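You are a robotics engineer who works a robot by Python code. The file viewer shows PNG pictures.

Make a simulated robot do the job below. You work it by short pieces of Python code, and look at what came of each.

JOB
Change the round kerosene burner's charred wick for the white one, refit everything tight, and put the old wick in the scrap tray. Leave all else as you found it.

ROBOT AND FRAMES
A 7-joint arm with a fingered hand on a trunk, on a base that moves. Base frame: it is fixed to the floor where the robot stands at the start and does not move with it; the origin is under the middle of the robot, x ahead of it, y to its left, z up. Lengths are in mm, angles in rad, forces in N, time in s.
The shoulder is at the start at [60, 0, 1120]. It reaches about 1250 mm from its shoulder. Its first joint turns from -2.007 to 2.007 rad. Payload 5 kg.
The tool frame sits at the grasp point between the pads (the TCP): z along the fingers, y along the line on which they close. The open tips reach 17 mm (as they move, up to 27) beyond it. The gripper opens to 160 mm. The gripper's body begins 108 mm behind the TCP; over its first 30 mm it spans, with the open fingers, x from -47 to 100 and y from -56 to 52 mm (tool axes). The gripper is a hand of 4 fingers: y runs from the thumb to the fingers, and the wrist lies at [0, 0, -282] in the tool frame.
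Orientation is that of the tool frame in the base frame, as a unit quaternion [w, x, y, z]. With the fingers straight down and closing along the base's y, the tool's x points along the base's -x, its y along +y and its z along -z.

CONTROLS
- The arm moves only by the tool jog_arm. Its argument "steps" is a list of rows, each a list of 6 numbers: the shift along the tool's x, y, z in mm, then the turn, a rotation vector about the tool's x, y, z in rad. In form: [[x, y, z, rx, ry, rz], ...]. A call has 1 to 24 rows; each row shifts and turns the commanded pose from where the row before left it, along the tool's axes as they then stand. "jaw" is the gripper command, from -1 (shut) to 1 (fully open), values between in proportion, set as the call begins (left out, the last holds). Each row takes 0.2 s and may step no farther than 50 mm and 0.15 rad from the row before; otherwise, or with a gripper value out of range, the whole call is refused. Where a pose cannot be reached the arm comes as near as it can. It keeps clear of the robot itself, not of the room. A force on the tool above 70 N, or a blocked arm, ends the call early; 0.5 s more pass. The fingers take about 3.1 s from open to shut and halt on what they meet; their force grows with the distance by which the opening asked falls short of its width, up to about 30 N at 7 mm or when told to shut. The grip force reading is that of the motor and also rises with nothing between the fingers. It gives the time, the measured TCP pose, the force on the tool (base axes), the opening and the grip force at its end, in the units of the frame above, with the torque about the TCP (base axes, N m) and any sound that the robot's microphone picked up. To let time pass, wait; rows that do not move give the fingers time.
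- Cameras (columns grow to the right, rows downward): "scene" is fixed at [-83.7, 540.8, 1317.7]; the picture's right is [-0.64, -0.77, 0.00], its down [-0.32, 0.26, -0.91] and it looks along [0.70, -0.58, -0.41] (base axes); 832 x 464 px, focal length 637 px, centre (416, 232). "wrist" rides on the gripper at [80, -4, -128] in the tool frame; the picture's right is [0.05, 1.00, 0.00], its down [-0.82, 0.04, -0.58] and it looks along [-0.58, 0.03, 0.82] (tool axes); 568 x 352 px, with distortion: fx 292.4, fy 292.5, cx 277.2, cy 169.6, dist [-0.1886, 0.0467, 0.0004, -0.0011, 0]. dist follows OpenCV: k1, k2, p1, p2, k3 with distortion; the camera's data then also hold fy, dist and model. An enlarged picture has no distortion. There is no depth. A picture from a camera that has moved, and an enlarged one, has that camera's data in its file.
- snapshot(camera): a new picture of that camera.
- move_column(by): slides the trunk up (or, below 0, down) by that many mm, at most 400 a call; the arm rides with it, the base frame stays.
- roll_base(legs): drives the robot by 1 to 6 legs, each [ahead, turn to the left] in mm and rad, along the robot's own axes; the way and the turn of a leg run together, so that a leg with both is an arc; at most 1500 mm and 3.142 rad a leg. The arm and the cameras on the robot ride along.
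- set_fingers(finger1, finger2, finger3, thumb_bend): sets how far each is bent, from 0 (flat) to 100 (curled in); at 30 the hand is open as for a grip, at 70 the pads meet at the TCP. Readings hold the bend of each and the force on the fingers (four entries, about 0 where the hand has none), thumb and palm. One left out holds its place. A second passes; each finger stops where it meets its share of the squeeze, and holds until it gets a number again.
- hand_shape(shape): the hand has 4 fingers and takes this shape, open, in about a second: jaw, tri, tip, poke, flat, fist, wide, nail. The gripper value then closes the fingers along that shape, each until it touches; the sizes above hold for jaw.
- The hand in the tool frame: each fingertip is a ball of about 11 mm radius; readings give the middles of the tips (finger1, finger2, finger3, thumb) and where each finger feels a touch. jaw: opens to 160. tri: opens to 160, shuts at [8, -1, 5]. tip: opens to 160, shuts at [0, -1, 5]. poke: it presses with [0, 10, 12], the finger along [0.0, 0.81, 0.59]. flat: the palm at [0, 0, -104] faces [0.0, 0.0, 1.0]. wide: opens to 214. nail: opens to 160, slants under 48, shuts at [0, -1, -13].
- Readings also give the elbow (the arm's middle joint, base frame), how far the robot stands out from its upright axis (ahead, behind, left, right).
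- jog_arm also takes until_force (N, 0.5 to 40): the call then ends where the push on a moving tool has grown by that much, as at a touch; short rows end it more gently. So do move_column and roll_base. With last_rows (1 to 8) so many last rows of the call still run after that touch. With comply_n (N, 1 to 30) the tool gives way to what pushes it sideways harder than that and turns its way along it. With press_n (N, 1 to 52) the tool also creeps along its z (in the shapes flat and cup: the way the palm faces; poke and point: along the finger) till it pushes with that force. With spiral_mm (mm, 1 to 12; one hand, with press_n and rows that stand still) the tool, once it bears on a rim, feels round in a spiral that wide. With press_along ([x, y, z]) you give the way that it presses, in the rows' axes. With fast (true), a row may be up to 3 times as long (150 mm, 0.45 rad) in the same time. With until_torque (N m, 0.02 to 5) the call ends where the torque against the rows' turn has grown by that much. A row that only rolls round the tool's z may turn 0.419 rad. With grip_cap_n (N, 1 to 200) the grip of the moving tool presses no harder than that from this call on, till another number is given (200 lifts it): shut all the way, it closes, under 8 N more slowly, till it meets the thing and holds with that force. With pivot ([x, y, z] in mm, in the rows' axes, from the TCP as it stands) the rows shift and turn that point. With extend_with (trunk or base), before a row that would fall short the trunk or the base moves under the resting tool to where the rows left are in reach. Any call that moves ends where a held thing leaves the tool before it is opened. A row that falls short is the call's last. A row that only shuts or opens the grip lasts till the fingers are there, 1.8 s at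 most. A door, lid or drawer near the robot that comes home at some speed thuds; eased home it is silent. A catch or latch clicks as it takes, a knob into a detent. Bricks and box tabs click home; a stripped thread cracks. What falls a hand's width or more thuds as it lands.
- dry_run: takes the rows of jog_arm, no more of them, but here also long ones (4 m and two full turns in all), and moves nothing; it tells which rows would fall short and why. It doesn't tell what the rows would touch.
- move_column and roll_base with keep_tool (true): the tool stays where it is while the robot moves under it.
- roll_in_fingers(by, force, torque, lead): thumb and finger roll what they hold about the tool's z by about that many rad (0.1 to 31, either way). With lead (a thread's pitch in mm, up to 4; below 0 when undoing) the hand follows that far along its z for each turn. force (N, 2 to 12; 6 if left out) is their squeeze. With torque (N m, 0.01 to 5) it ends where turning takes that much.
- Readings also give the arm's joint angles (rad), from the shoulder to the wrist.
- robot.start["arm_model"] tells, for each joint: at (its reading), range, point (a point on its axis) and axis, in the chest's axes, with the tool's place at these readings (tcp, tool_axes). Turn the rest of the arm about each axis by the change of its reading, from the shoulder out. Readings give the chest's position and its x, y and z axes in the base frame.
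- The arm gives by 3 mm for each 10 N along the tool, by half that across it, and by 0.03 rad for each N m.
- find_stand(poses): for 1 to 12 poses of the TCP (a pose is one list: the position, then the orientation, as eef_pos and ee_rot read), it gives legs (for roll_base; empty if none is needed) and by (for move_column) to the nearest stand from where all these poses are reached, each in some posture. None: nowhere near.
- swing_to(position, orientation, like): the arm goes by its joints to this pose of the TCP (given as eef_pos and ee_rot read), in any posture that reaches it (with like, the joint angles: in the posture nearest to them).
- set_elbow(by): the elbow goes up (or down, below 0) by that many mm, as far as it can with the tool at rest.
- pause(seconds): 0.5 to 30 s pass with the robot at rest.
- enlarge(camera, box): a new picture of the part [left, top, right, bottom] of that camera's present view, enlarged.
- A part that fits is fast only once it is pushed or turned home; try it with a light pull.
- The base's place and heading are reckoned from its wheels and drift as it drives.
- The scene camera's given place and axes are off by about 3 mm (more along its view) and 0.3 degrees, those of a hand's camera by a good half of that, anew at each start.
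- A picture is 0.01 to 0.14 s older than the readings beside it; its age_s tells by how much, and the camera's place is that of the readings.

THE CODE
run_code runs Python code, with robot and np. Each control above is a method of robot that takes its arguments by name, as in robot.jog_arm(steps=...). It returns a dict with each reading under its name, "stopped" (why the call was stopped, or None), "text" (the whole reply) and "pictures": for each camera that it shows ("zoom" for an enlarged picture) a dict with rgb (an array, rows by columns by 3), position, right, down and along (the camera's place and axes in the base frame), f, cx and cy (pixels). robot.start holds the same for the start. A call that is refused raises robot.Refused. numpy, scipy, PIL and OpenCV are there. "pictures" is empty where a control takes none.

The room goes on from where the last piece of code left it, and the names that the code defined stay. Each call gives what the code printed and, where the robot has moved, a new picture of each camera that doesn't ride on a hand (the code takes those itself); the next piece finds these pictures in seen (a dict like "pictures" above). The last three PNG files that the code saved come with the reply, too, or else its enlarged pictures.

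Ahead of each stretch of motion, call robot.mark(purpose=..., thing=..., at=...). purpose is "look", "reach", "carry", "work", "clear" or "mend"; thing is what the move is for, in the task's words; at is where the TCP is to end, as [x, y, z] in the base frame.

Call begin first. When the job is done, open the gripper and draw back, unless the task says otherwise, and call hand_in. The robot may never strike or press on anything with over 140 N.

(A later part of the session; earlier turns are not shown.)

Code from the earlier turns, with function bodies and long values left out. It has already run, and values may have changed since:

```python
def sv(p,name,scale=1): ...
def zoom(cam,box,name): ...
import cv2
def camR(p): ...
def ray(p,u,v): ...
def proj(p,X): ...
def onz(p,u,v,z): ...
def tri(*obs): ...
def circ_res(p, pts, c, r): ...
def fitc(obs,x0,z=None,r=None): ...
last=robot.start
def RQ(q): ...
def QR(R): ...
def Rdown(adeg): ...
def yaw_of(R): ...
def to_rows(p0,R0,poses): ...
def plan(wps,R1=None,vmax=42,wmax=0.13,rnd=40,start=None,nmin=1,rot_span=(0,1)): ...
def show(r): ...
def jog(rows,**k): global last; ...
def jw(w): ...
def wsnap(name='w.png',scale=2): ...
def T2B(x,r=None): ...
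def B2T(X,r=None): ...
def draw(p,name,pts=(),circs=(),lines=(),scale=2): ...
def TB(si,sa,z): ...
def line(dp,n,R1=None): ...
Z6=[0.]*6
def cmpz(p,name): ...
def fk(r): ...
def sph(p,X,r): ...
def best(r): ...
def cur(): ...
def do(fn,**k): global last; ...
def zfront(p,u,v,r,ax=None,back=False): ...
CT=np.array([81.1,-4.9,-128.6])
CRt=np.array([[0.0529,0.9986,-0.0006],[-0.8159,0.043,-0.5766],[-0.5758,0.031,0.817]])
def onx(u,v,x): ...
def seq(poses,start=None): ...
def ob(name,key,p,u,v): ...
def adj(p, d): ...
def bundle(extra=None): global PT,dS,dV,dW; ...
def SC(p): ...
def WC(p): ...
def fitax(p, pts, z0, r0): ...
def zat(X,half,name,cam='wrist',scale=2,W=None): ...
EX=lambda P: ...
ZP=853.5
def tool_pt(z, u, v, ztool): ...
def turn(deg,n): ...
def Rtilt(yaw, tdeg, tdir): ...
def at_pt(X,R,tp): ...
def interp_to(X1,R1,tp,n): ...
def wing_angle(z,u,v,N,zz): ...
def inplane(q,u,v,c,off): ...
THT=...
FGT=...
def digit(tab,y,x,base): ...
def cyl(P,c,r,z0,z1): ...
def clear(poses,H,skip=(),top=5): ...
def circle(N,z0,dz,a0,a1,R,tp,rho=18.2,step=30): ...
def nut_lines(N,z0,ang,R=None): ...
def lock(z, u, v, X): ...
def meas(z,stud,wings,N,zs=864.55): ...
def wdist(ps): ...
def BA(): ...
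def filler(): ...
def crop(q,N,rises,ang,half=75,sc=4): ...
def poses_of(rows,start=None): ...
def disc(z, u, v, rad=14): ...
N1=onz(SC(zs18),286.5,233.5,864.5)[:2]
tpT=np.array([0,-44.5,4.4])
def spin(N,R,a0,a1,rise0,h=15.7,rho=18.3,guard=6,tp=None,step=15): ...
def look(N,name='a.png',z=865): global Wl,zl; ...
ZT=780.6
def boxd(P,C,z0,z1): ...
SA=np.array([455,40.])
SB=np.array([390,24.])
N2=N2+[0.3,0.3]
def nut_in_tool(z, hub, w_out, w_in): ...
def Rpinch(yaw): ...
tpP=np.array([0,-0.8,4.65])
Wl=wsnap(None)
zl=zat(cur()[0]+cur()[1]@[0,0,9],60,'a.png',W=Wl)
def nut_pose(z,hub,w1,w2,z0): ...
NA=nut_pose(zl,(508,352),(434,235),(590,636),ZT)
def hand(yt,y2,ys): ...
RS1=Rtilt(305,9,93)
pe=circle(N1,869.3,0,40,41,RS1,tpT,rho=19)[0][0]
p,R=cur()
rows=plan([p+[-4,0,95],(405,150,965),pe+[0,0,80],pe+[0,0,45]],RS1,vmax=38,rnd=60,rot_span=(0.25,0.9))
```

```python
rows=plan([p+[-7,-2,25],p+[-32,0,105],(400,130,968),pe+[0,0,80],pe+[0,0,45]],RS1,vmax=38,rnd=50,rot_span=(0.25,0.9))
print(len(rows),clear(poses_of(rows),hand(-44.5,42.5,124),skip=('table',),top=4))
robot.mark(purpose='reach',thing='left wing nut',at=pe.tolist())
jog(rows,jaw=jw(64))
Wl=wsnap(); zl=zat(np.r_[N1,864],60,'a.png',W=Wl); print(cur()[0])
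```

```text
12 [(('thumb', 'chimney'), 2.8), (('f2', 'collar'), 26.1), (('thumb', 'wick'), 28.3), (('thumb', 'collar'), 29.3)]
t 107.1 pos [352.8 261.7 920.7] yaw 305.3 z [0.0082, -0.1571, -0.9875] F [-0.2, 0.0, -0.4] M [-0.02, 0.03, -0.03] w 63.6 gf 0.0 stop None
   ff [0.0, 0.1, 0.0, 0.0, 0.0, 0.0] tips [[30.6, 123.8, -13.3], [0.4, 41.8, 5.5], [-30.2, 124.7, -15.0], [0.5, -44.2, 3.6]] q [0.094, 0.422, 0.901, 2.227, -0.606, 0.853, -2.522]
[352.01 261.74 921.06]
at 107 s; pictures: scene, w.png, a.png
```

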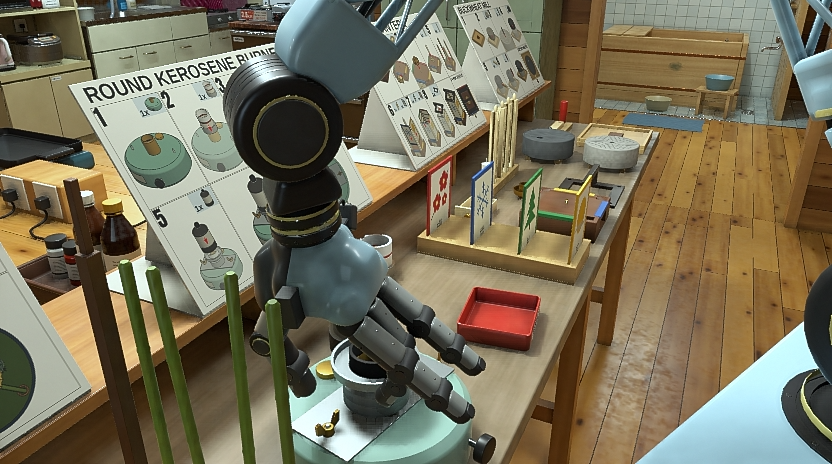

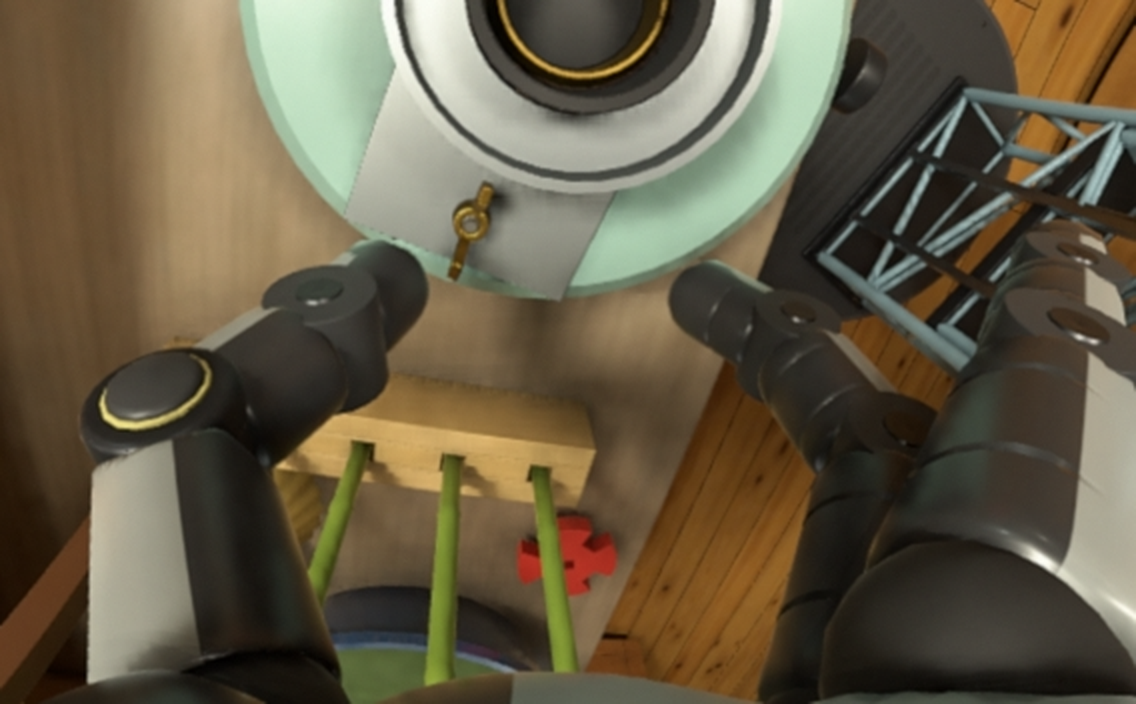

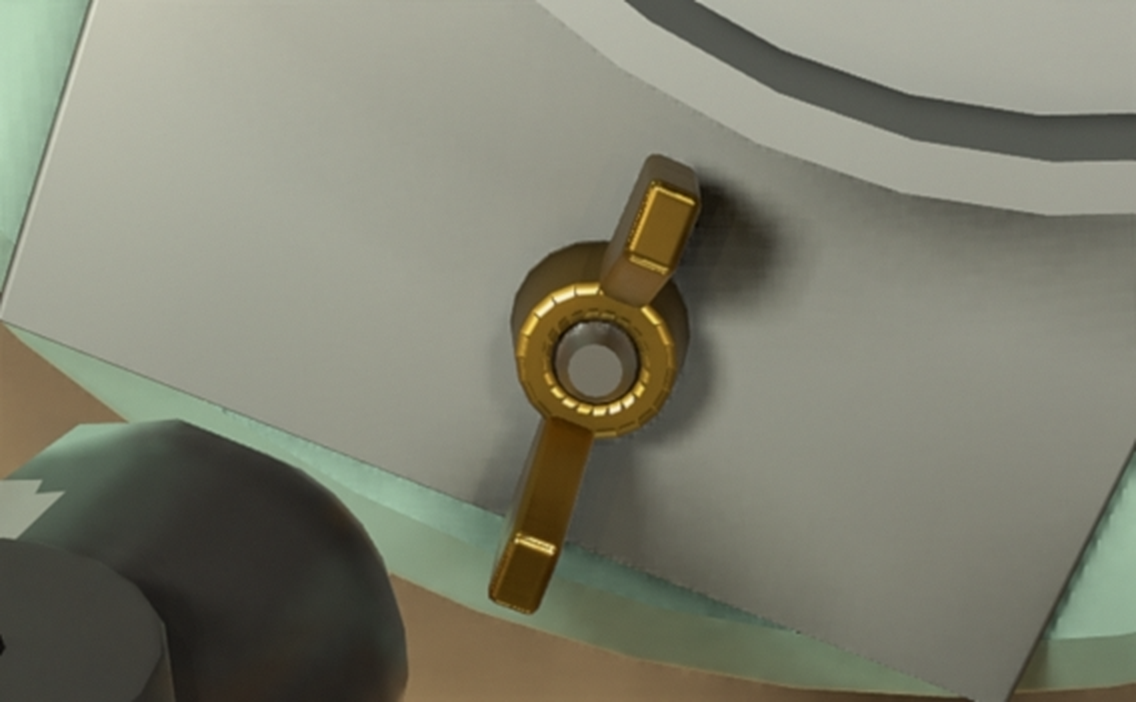

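```python
def WB(z,r=None,w=0.6):
    # wrist picture with its pose averaged between the picture's own and the arm's readings
    p,R=best(r or last); q=dict(z); q['position']=(1-w)*np.array(z['position'])+w*(p+R@CT)
    M=(1-w)*camR(z)+w*(CRt@R.T); q['right'],q['down'],q['along']=M; return adj(q,dW)
a=onz(WC(zl),595/2,370/2,864.55); b=onz(WB(zl),595/2,370/2,864.55); print(a,b,N1)
N1=b[:2].copy(); AX=(N1+N2)/2; print(np.linalg.norm(N1-N2),BA())
pe=circle(N1,869.3,0,40,41,RS1,tpT,rho=19)[0][0]
jog(plan([pe],RS1,vmax=14))
print('thumb',cur()[0]+cur()[1]@tpT-np.r_[N1,ZP])
robot.mark(purpose='work',thing='left wing nut',at=pe.tolist())
spin(N1,RS1,40,130,0,guard=5,step=10)
look(N1); zs=zoom('scene',[280,385,420,464],'c.png')
```

```text
[372.82 272.27 864.55] [373.04 272.42 864.55] [373.66 272.61]
156.7297867817122 103.15106850599439
t 108.6 pos [352.9 258.9 876.2] yaw 305.3 z [0.0064, -0.1562, -0.9877] F [-0.3, -0.1, 0.0] M [0.03, 0.0, -0.03] w 63.6 gf 0.0 stop None
   ff [0.1, 0.0, 0.0, 0.0, 0.0, 0.1] tips [[30.6, 123.8, -13.3], [0.4, 41.8, 5.5], [-30.2, 124.7, -15.0], [0.5, -44.2, 3.6]] q [0.033, 0.492, 0.829, 2.253, -0.702, 0.785, -2.435]
thumb [15.05 10.97 16.18]
t 110.8 pos [325.2 263.2 876.9] yaw 305.3 z [0.0073, -0.1545, -0.988] F [1.5, 2.1, 0.4] M [0.0, -0.03, 0.05] w 63.3 gf 0.0 stop None
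   ff [0.0, 0.1, 0.0, 0.0, 2.4, 0.0] tips [[30.6, 123.8, -13.3], [0.4, 41.8, 5.5], [-30.2, 124.7, -15.0], [0.5, -44.2, 3.6]] q [0.012, 0.469, 0.843, 2.297, -0.695, 0.763, -2.393]
   >> ['touch: [-, -, -, [8.0, -35.8, 5.8]]']
thumb [-11.85  14.91  15.72] angle 128 rho 19.0
at 111 s; pictures: scene, a.png, c.png
```

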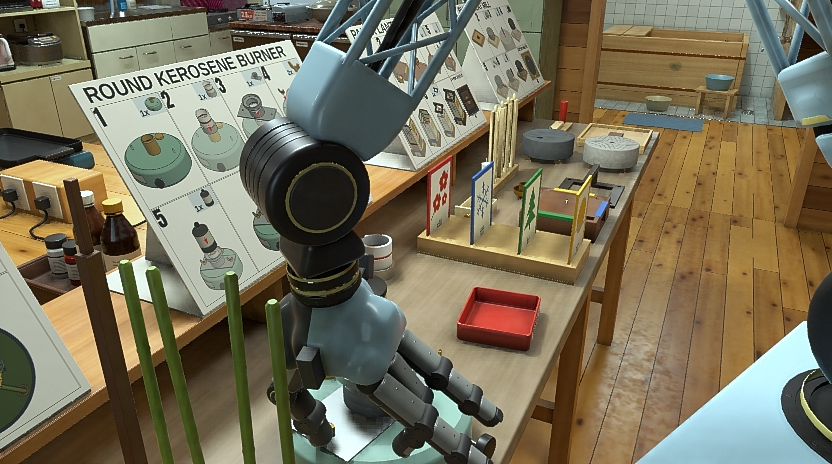

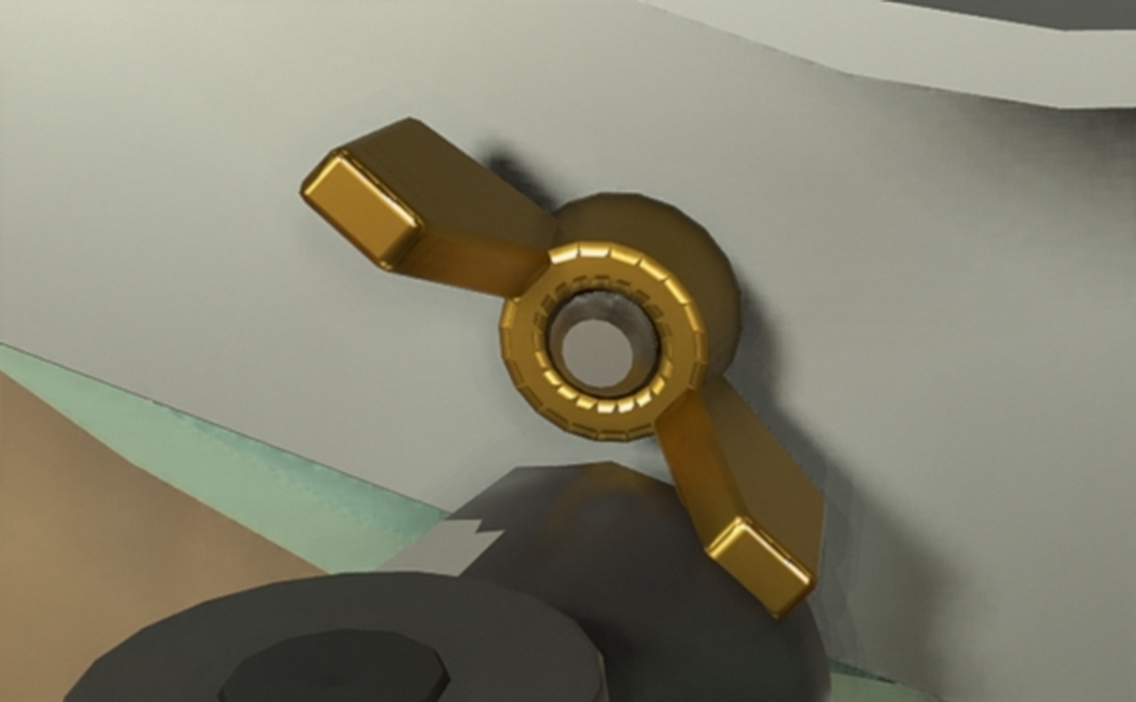

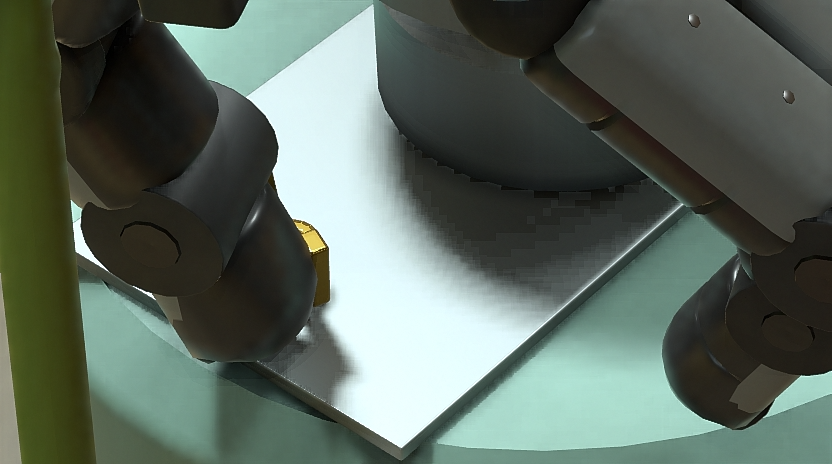

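```python
m=meas(zl,(597,353),[(760,568),(362,209)],N1); print(m[:3])
def gray(z): return cv2.cvtColor(np.ascontiguousarray(z['rgb']).astype('uint8'),cv2.COLOR_RGB2GRAY).astype('float32')
def shift_check(ref,box,rect):
    z=robot.enlarge(camera='scene',box=box)['pictures']['zoom']; x0,y0,x1,y1=rect
    r=cv2.matchTemplate(gray(z),gray(ref)[y0:y1,x0:x1],cv2.TM_CCOEFF_NORMED); _,s,_,loc=cv2.minMaxLoc(r)
    return (loc[0]-x0,loc[1]-y0,round(s,2))
refz=zs
for k in range(3):
    spin(N1,RS1,129,129+360,0.2+k,guard=6)
    sh=shift_check(refz,[280,385,420,464],(360,405,470,462)); print('shift px',sh)
    if last['stopped'] or abs(sh[0])+abs(sh[1])>6: break
look(N1,z=867);
```

```text
camera shift [-0.59  0.65  0.22]
(np.float64(169.57361749711063), np.float64(-0.14834447938938614), array([ 0.4,  0.2, -0.1, -0.3]))
t 116.3 pos [323.5 262.1 879.3] yaw 305.5 z [0.0075, -0.1544, -0.988] F [2.7, 1.4, -0.3] M [-0.03, 0.02, 0.05] w 63.5 gf 0.0 stop None
   ff [0.1, 0.0, 0.0, 0.0, 2.5, 0.0] tips [[30.6, 123.8, -13.3], [0.4, 41.8, 5.5], [-30.2, 124.7, -15.0], [-0.5, -44.6, 4.0]] q [0.017, 0.464, 0.848, 2.299, -0.691, 0.764, -2.396]
   >> ['touch: [-, -, -, [7.3, -36.4, 6.5]]']
thumb [-12.81  14.19  17.77] angle 132 rho 19.1
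shift px (0, 0, 1.0)
t 121.7 pos [325.3 262.5 877.9] yaw 305.2 z [0.0087, -0.1643, -0.9864] F [1.6, 1.7, 0.6] M [0.04, -0.01, 0.05] w 64.2 gf 0.0 stop None
   ff [0.0, 0.2, 0.1, 0.1, 2.7, 0.0] tips [[30.6, 123.8, -13.3], [0.4, 41.8, 5.5], [-30.2, 124.7, -15.0], [-0.5, -44.6, 4.0]] q [0.007, 0.471, 0.841, 2.292, -0.698, 0.775, -2.386]
   >> ['touch: [-, -, -, [6.7, -37.1, 6.1]]']
thumb [-10.9   14.19  16.31] angle 128 rho 17.9
shift px (0, 0, 1.0)
t 127.1 pos [324.3 262.3 880.7] yaw 305.5 z [0.0066, -0.1562, -0.9877] F [1.7, 1.9, -1.4] M [0.06, 0.0, 0.05] w 64.2 gf 0.2 stop None
   ff [0.0, 0.0, 0.1, 0.1, 2.4, 0.0] tips [[30.6, 123.8, -13.3], [0.4, 41.8, 5.5], [-30.2, 124.7, -15.0], [-0.5, -44.6, 4.0]] q [0.023, 0.464, 0.853, 2.293, -0.684, 0.773, -2.403]
   >> ['touch: [-, -, -, [6.6, -36.8, 5.1]]']
thumb [-11.6   14.19  19.76] angle 129 rho 18.3
shift px (0, 0, 1.0)
at 127 s; pictures: scene, a.png
```

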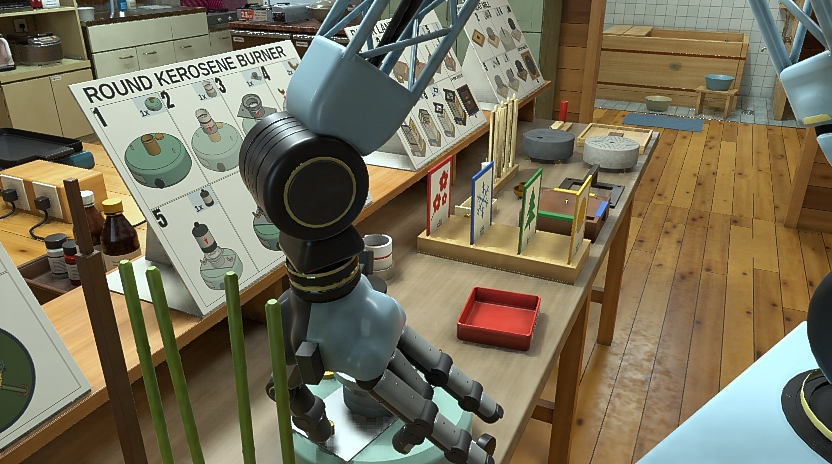

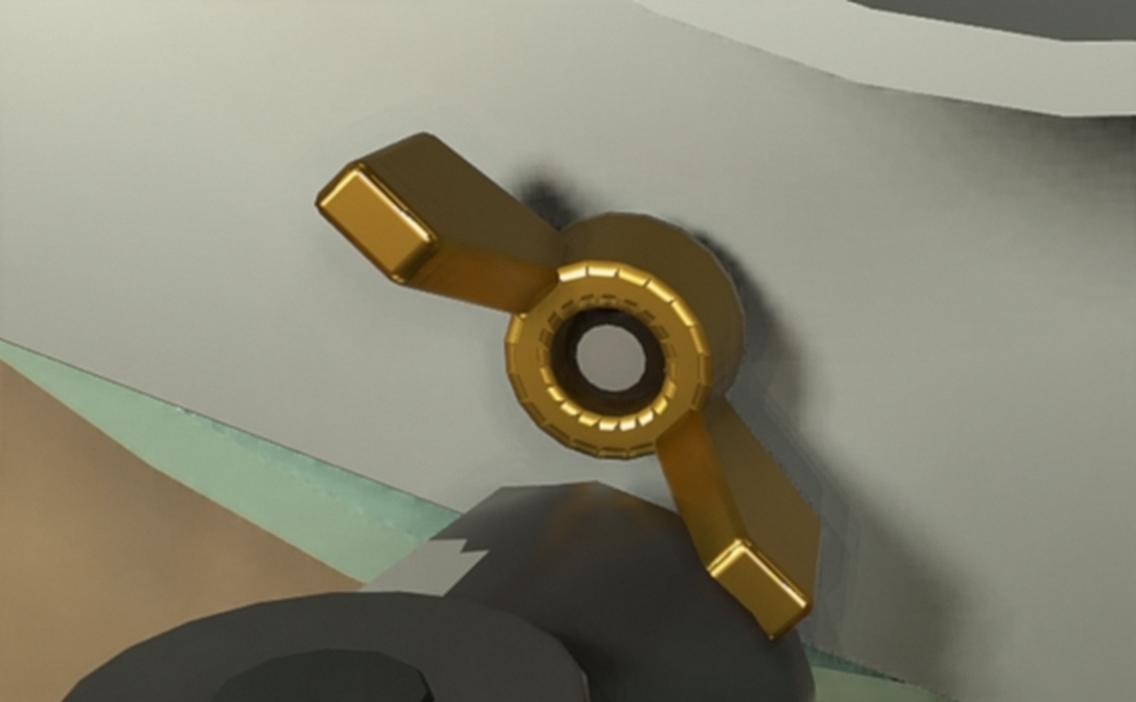

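```python
spin(N1,RS1,129,360+50,3.2,guard=6)
if not last['stopped']:
    spin(N1,RS1,50,85,4.0,guard=6,step=12)
print(shift_check(refz,[280,385,420,464],(360,405,470,462)))
look(N1,z=868);
```

```text
t 131.5 pos [349.6 260.8 880.4] yaw 305.0 z [0.0078, -0.1527, -0.9882] F [1.6, -0.8, 0.5] M [0.0, -0.02, -0.1] w 64.8 gf 0.1 stop None
   ff [0.1, 0.0, 0.0, 0.0, 1.8, 0.0] tips [[30.6, 123.8, -13.3], [0.4, 41.8, 5.5], [-30.2, 124.7, -15.0], [-0.5, -44.6, 4.0]] q [0.04, 0.485, 0.84, 2.257, -0.698, 0.785, -2.431]
   >> ['touch: [-, -, -, [-6.8, -37.5, 4.5]]']
thumb [12.88 11.9  19.66] angle 43 rho 17.5
t 132.6 pos [335.8 268.4 881.3] yaw 305.8 z [0.0078, -0.1588, -0.9873] F [0.7, 0.2, 0.7] M [0.0, -0.01, 0.0] w 63.4 gf 0.1 stop None
   ff [0.1, 0.1, 0.1, 0.0, 0.0, 0.1] tips [[30.6, 123.8, -13.3], [0.4, 41.8, 5.5], [-30.2, 124.7, -15.0], [-0.4, -43.7, 4.2]] q [0.017, 0.483, 0.846, 2.264, -0.693, 0.791, -2.412]
thumb [-0.16 19.7  19.76] angle 90 rho 19.7
(0, 0, 1.0)
at 133 s; pictures: scene, a.png
```

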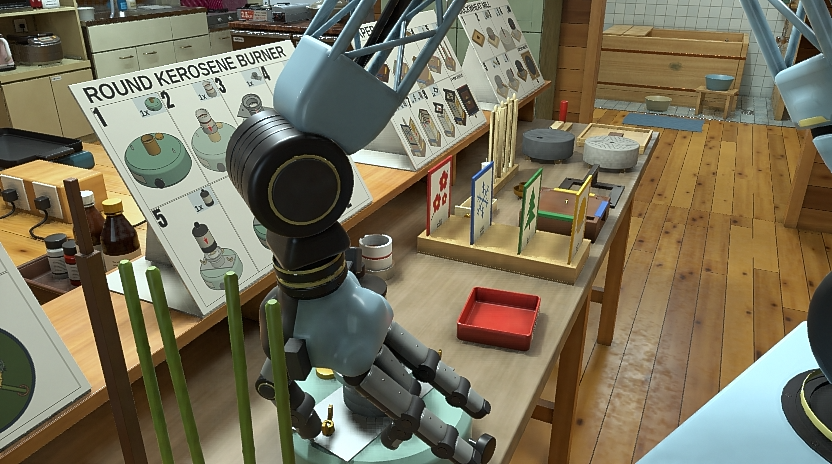

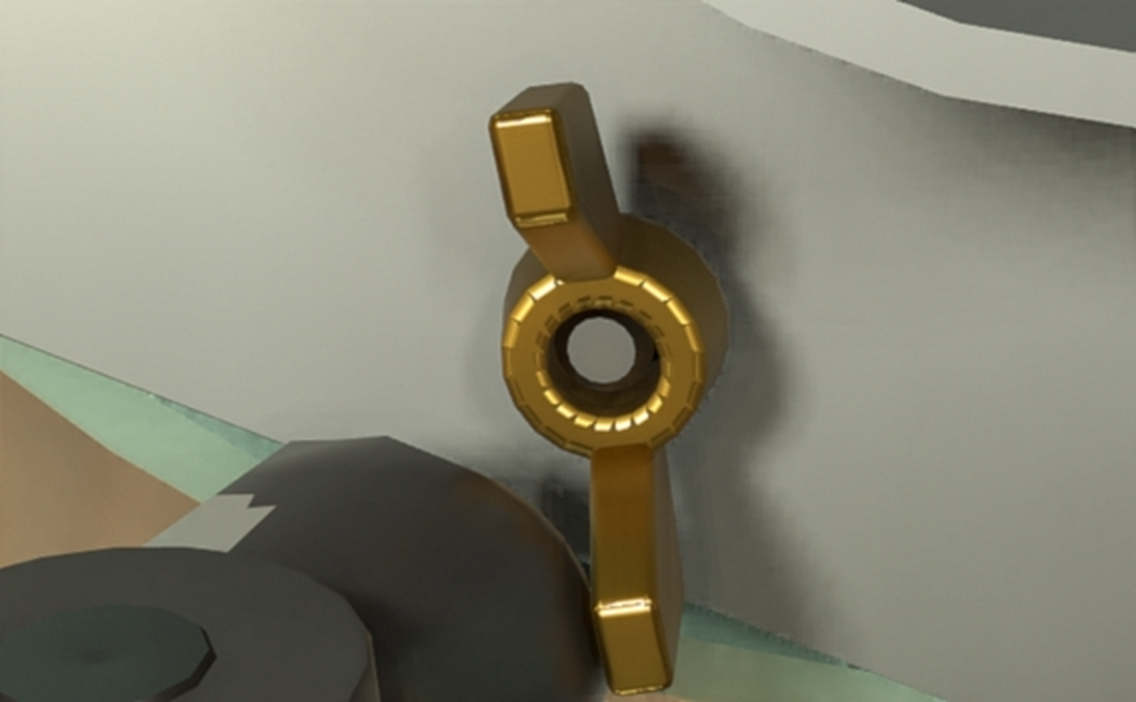

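```python
m=meas(zl,(601,350),[(533,168),(633,647)],N1); print(m[:3])
st=onz(WB(zl),601/2,350/2,864.55); print(st)
R=Rpinch(308); pe,_=at_pt(np.r_[st[:2],869.8],R,tpP)
robot.mark(purpose='reach',thing='left wing nut',at=pe.tolist())
rows=plan([pe],R,vmax=10,wmax=0.09); print(len(rows),clear(poses_of(rows),hand(-40,38,124),top=3),clear([(pe,R)],hand(-18,15,105),top=3))
jog(rows,jaw=jw(30))
look(N1,z=868); print(cur()[0])
```

```text
camera shift [0.45 0.22 0.03]
(np.float64(313.4031270551381), np.float64(4.3853698102420715), array([-3.2, -0.5, -3.7, -1.6]))
[372.98 271.99 864.55]
6 [(('thumb', 'tank'), 5.3), (('f2', 'tank'), 8.2), (('f2', 'collar'), 11.5)] [(('thumb', 'tank'), 7.8), (('f2', 'collar'), 7.9), (('f2', 'tank'), 8.4)]
t 134.2 pos [372.9 271.9 875.3] yaw 307.7 z [-0.0462, -0.0352, -0.9983] F [0.3, -0.4, 0.8] M [0.04, -0.01, 0.0] w 29.0 gf 0.0 stop None
   ff [0.1, 0.0, 0.1, 0.0, 0.0, 0.0] tips [[30.0, 123.5, -13.0], [-0.4, 22.1, 6.6], [-30.0, 122.7, -13.2], [0.1, -27.6, 4.5]] q [0.155, 0.55, 0.897, 2.213, -0.649, 0.738, -2.599]
[372.68 271.03 875.48]
at 134 s; pictures: scene, a.png
```

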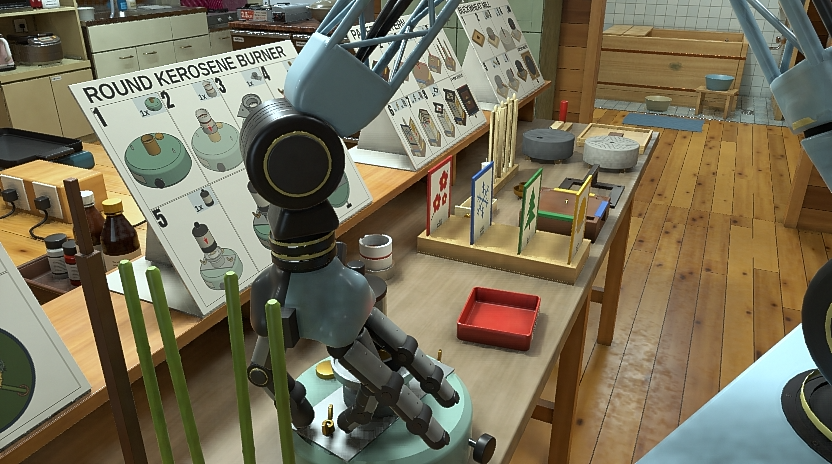

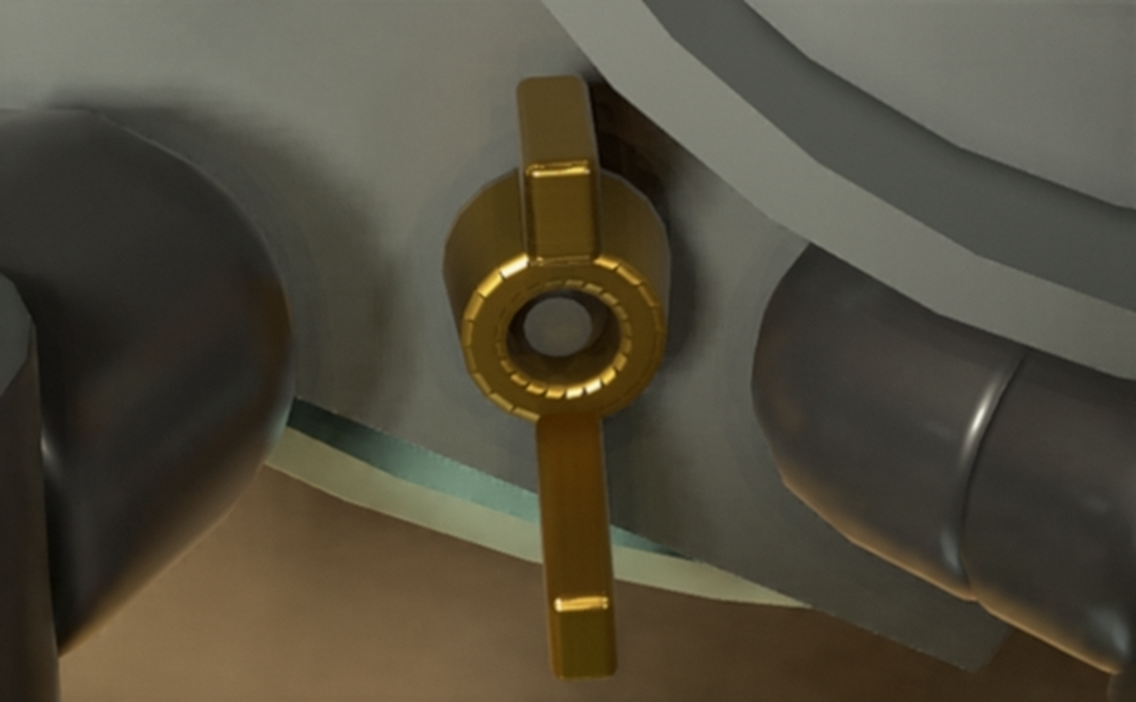

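```python
p,R=cur(); print(nut_in_tool(zl,(564,340),(563,213),(583,641)))
d=tool_pt(zl,564/2,340/2,p[2]-866.2); print(d)
jog([[d[0],d[1]+0.8,1.4,0,0,0],[0,0,1.3,0,0,0]],jaw=jw(20))
jog([Z6],jaw=-1,grip_cap_n=5)
print(cur()[0])
robot.mark(purpose='carry',thing='left wing nut',at=[SB[0],SB[1],ZT+19])
p,R=cur(); X=p+R@tpP
jog(interp_to(X+[0,0,5],Rpinch(310),tpP,5),until_force=4)
look(N1,z=872); print(cur()[0])
```

```text
(array([-0.74, -0.36, 17.62]), np.float64(-5.29203706854914), array([ 3.4, -1.6, -1.5,  1. , -1.7,  0.4]))
[-1.13 -0.74  9.28]
t 135.1 pos [371.8 272.9 871.8] yaw 307.8 z [-0.0444, -0.0361, -0.9984] F [-0.8, -0.3, 2.4] M [0.02, -0.02, 0.0] w 19.8 gf 0.1 stop None
   ff [0.0, 1.1, 0.1, 0.0, 1.8, 0.0] tips [[30.4, 118.2, -9.3], [-0.7, 15.8, 5.1], [-30.5, 118.0, -9.9], [0.6, -21.0, 2.9]] q [0.147, 0.553, 0.89, 2.217, -0.658, 0.73, -2.587]
   >> ['touch: [-, [2.4, 7.3, 6.9], -, [0.3, -23.9, 17.5]]']
t 136.8 pos [372.2 273.2 872.1] yaw 307.8 z [-0.0453, -0.0334, -0.9984] F [1.1, 1.0, 2.0] M [0.03, -0.03, -0.01] w 12.2 gf 5.1 stop None
   ff [0.1, 2.8, 0.0, 0.1, 5.6, 0.1] tips [[30.6, 110.0, -3.8], [-0.1, 15.7, 6.0], [-29.7, 108.7, -2.8], [-0.4, -15.6, 3.5]] q [0.147, 0.553, 0.892, 2.215, -0.658, 0.731, -2.588]
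   >> ['mean force: [0.92, 0.66, 2.63]', 'touch: [-, [0.5, 8.7, 7.3], -, [-0.2, -9.8, 9.9]]']
[372.09 272.71 872.66]
t 138.3 pos [370.6 272.1 876.5] yaw 310.0 z [-0.0506, -0.0469, -0.9976] F [1.2, 1.8, 1.4] M [0.03, -0.04, -0.01] w 10.8 gf 5.0 stop None
   ff [0.0, 1.2, 0.0, 0.0, 4.2, 0.1] tips [[30.2, 100.2, 2.3], [-1.0, 13.7, 4.1], [-29.8, 100.5, 1.4], [0.1, -15.0, 3.9]] q [0.155, 0.555, 0.908, 2.206, -0.653, 0.757, -2.627]
   >> ['touch: [-, [-0.3, 6.7, 10.7], -, [0.1, -6.6, 9.1]]']
[371.51 272.52 877.25]
at 138 s; pictures: scene, a.png
```

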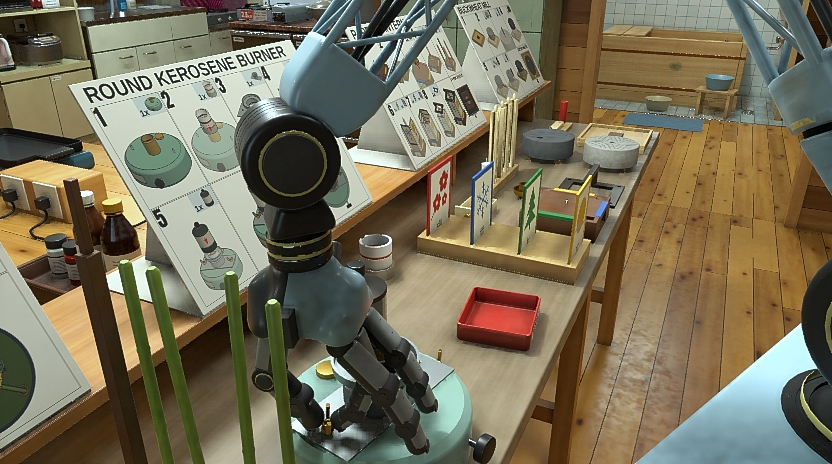

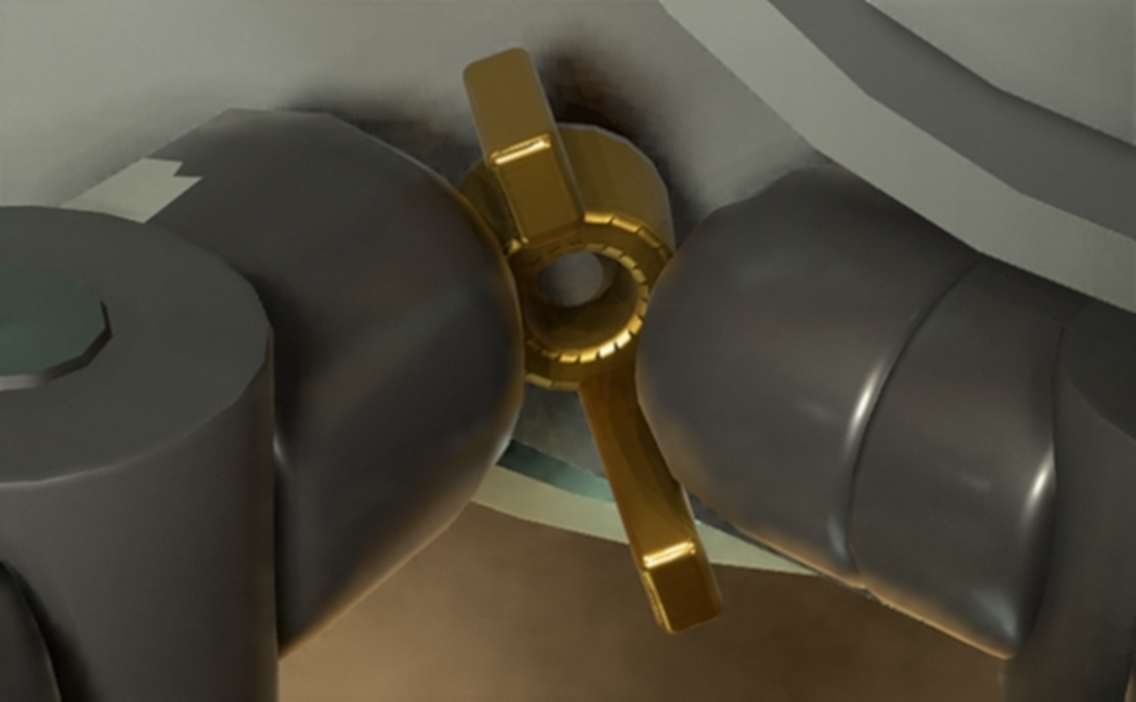

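```python
robot.mark(purpose='mend',thing='left wing nut',at=[372.5,273.2,872.4])
p,R=cur(); print(tool_pt(zl,571/2,277/2,p[2]-864.55), onz(WB(zl),571/2,277/2,864.55))
jog([[0,-0.6,0.8,0,0,0],[0,-0.6,1.9,0,0,0],[0,0,1.9,0,0,0]],jaw=jw(19))
print(cur()[0]); look(N1,'b.png',z=868)
jog([Z6],jaw=-1,grip_cap_n=5)
print(cur()[0]); look(N1,z=868);
```

```text
[ 0.44 -1.54 12.7 ] [372.62 272.12 864.55]
t 140.2 pos [373.7 272.3 873.8] yaw 310.0 z [-0.0506, -0.0469, -0.9976] F [0.1, -0.5, 2.7] M [0.09, -0.05, 0.0] w 20.1 gf 0.1 stop None
   ff [0.0, 0.0, 0.0, 0.0, 2.7, 0.0] tips [[30.4, 124.3, -13.4], [0.2, 20.1, 5.8], [-30.9, 123.6, -15.0], [0.4, -20.5, 5.0]] q [0.148, 0.562, 0.899, 2.206, -0.663, 0.752, -2.621]
   >> ['touch: [-, -, -, [-1.5, -23.4, 17.8]]']
[373.02 272.28 873.53]
t 141.5 pos [373.3 271.9 873.6] yaw 310.0 z [-0.0506, -0.0469, -0.9976] F [0.4, 0.4, 2.0] M [0.0, -0.03, 0.01] w 11.9 gf 4.9 stop None
   ff [0.1, 3.3, 0.0, 0.1, 5.3, 0.0] tips [[29.9, 115.0, -7.3], [0.0, 15.0, 6.0], [-30.2, 114.1, -5.7], [0.3, -17.3, 3.5]] q [0.148, 0.562, 0.899, 2.208, -0.663, 0.752, -2.62]
   >> ['mean force: [0.17, 0.33, 2.59]', 'touch: [-, [-0.1, 5.7, 6.6], -, [0.5, -10.8, 11.1]]']
[372.19 271.74 873.14]
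at 141 s; pictures: scene, b.png, a.png
```

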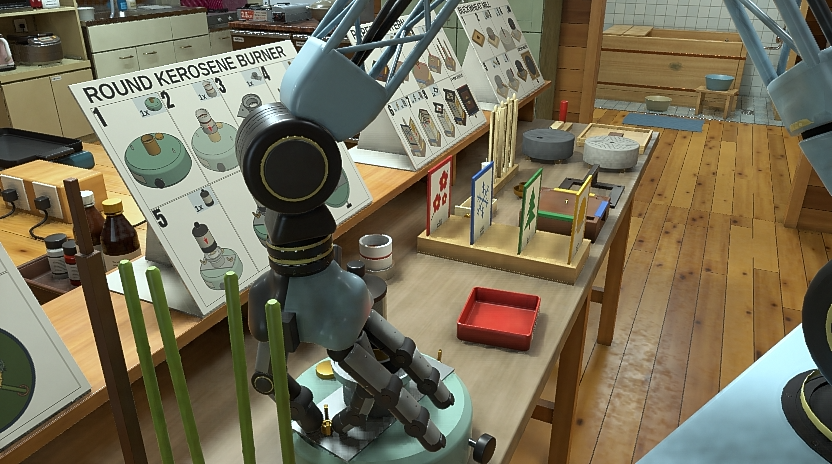

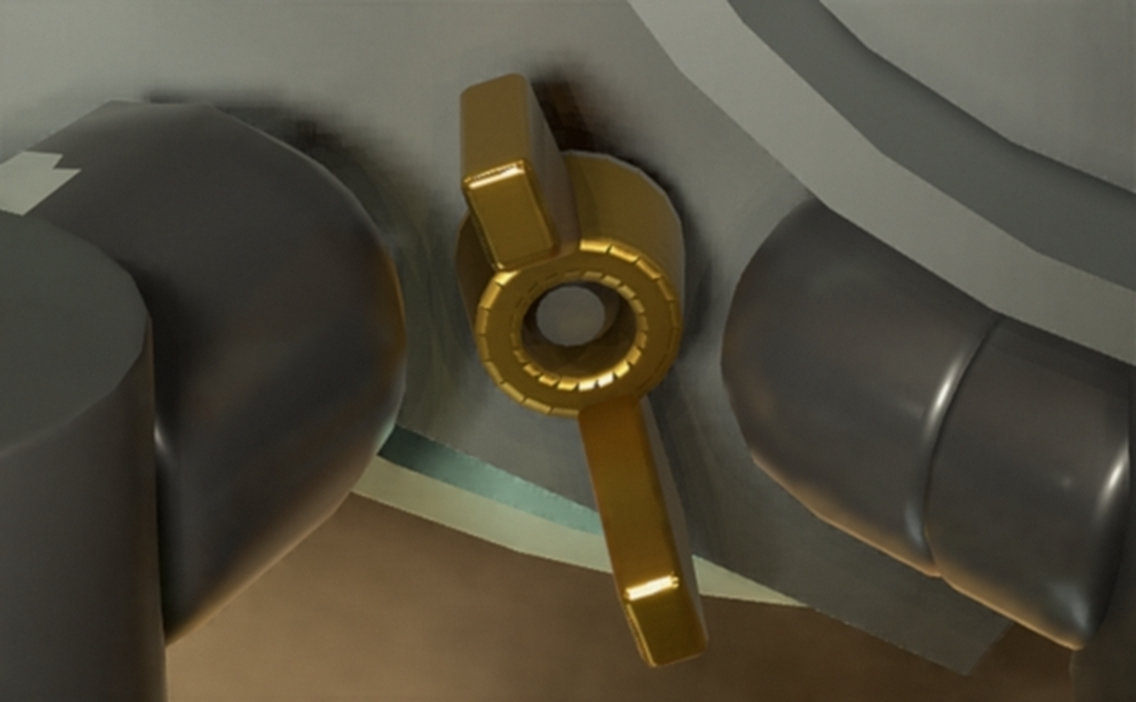

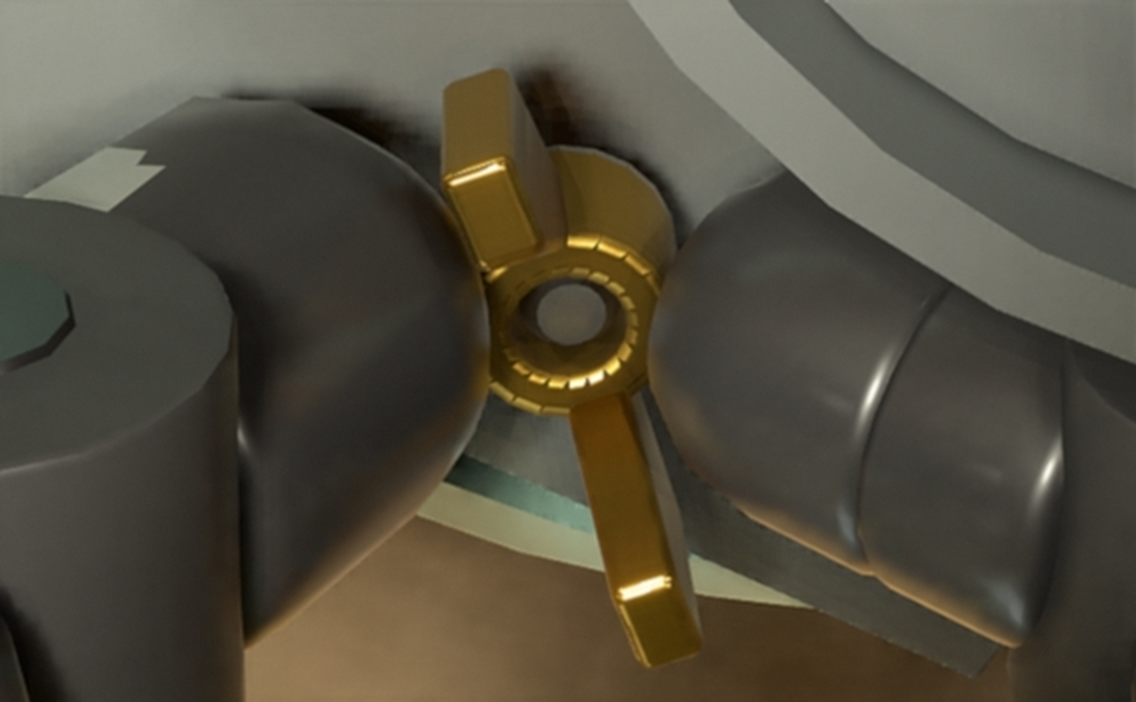

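```python
robot.mark(purpose='carry',thing='left wing nut',at=[SB[0],SB[1],ZT+19])
def up(dz,n,dy=0,dx=0):
    p,R=cur(); v=R.T@np.array([0,0,dz])+[dx,dy,0]; return [[*(v/n).tolist(),0,0,0]]*n
jog(up(2.4,3,dy=-0.5),until_force=5)
look(N1,z=868); print(cur()[0])
```

```text
t 142.5 pos [373.6 272.2 876. ] yaw 310.0 z [-0.0506, -0.0469, -0.9976] F [0.3, -0.1, 0.1] M [-0.01, -0.01, 0.02] w 11.1 gf 4.5 stop None
   ff [0.0, 3.2, 0.0, 0.0, 3.3, 0.0] tips [[29.9, 100.9, 1.9], [0.0, 15.0, 6.0], [-30.0, 101.7, 2.1], [0.1, -17.3, 4.6]] q [0.152, 0.56, 0.902, 2.206, -0.658, 0.757, -2.623]
   >> ['touch: [-, [-0.1, 5.1, 6.5], -, [-0.1, -6.2, 6.3]]']
[372.68 271.33 875.15]
at 143 s; pictures: scene, a.png
```

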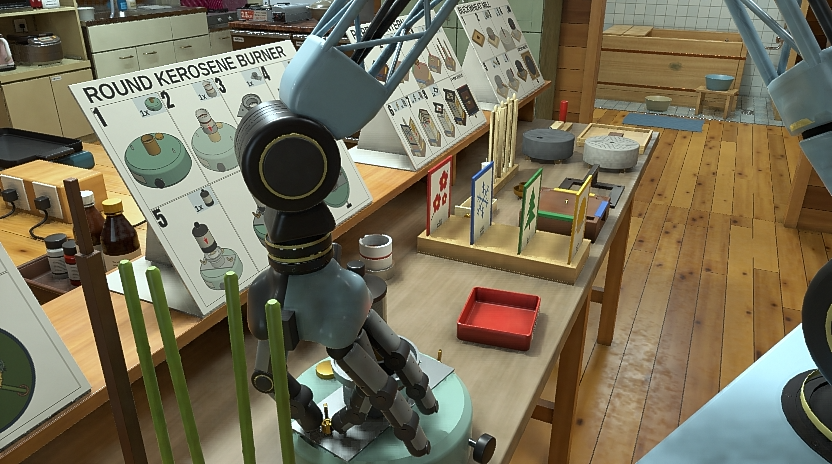

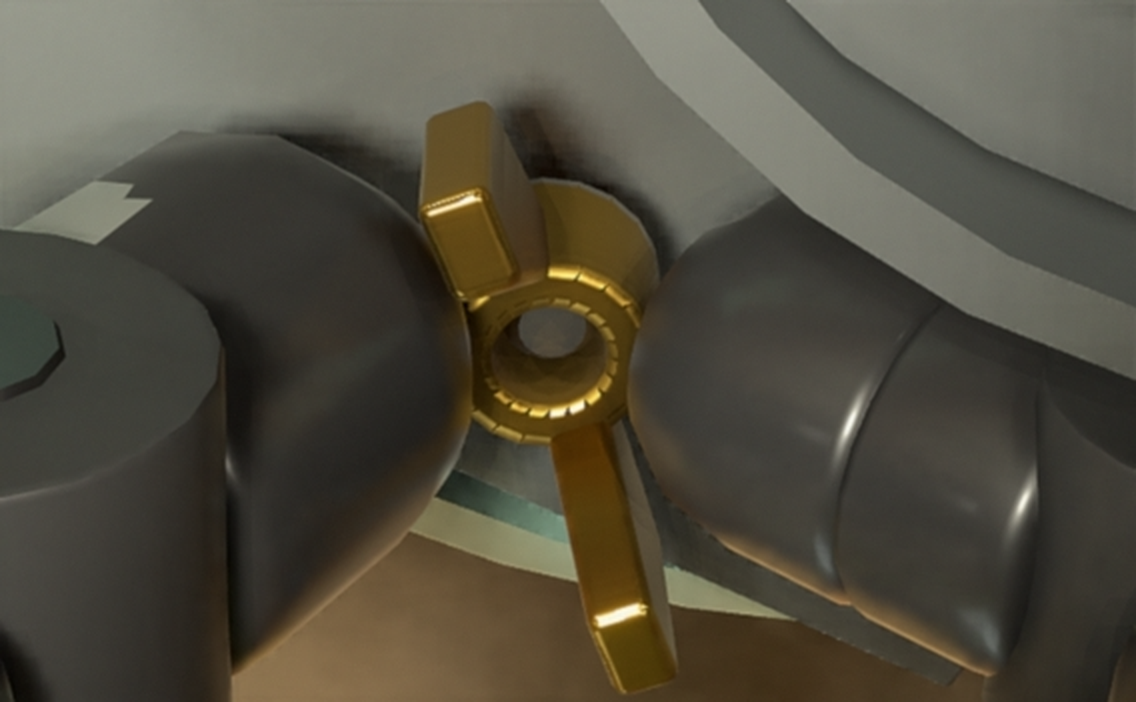

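```python
p,R=cur()
rows=up(2,1)+up(3,1)+up(4,1)
st=poses_of(rows)[-1]
rows+=plan([p+[0,3,80],(SB[0],SB[1]+25,955),(SB[0],SB[1],ZT+32)],Rpinch(283),vmax=34,rnd=55,start=st,rot_span=(0.2,0.8))
print(len(rows),clear(poses_of(rows),hand(-17,14,100),top=4))
jog(rows)
Wl=wsnap(); print(cur()[0])
if last['finger forces'][1]>1:
    jog(line([0,0,-8],2)+line([0,0,-7],5),until_force=2)
    print(cur()[0])
    robot.mark(purpose='clear',thing='left wing nut',at=[SB[0],SB[1],ZT+60])
    jog([[0,0,-0.8,0,0,0],[0,0,-1,0,0,0],Z6],jaw=jw(30))
    Wl=wsnap(None); zl=zat(cur()[0]+cur()[1]@[0,0,9],60,'a.png',W=Wl); print(cur()[0]); PB=last
```

```text
17 [(('f1', 'collar'), 6.2), (('f2', 'collar'), 6.4), (('thumb', 'tank'), 10.4), (('f2', 'tank'), 11.2)]
t 145.2 pos [387.9 111.4 952.6] yaw 295.0 z [-0.0528, -0.0233, -0.9983] F [0.0, -0.8, 0.2] M [0.0, -0.01, -0.01] w 11.1 gf 4.7 stop None
   ff [0.0, 3.2, 0.0, 0.0, 3.2, 0.0] tips [[29.9, 100.9, 1.9], [0.0, 15.0, 6.0], [-30.0, 101.7, 2.1], [0.1, -17.3, 4.6]] q [0.586, 0.262, 0.942, 2.297, -0.309, 0.771, -2.998]
   >> ['touch: [-, [-0.1, 6.6, 6.9], -, [0.0, -6.1, 5.6]]', "out of reach, approached as far as the arm can: row 11 (row 11: the arm would meet the robot's body; short by 18.0 mm and 0.035 rad)"]
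[387.05 110.79 953.02]
t 146.8 pos [386.9 110.5 941.7] yaw 294.9 z [-0.0538, -0.0249, -0.9982] F [0.0, -0.5, 0.8] M [-0.05, 0.02, 0.0] w 0.1 gf 2.2 stop stopped in row 6: the held thing left the tool; the commanded pose is now the measured one
   ff [0.1, 0.0, 0.0, 0.0, 0.1, 0.0] tips [[29.6, 122.4, -13.9], [0.0, 9.9, 8.0], [-30.4, 123.6, -13.8], [-0.3, -13.0, 3.9]] q [0.565, 0.283, 0.923, 2.307, -0.34, 0.75, -2.971]
   >> ['heard: thud', 'stopped in row 6: the held thing left the tool; the commanded pose is now the measured one']
[386.39 109.71 941.92]
t 148.3 pos [386.9 110.2 944.3] yaw 294.8 z [-0.0511, -0.0242, -0.9984] F [-0.1, -0.5, -0.3] M [0.05, 0.0, -0.02] w 29.4 gf 0.1 stop None
   ff [0.0, 0.0, 0.0, 0.0, 0.0, 0.1] tips [[30.0, 124.4, -14.6], [-0.1, 25.7, 6.7], [-29.4, 123.1, -12.9], [0.1, -27.9, 4.1]] q [0.569, 0.279, 0.927, 2.306, -0.335, 0.754, -2.974]
[386.12 109.66 944.09]
at 148 s; pictures: scene, w.png, a.png
```

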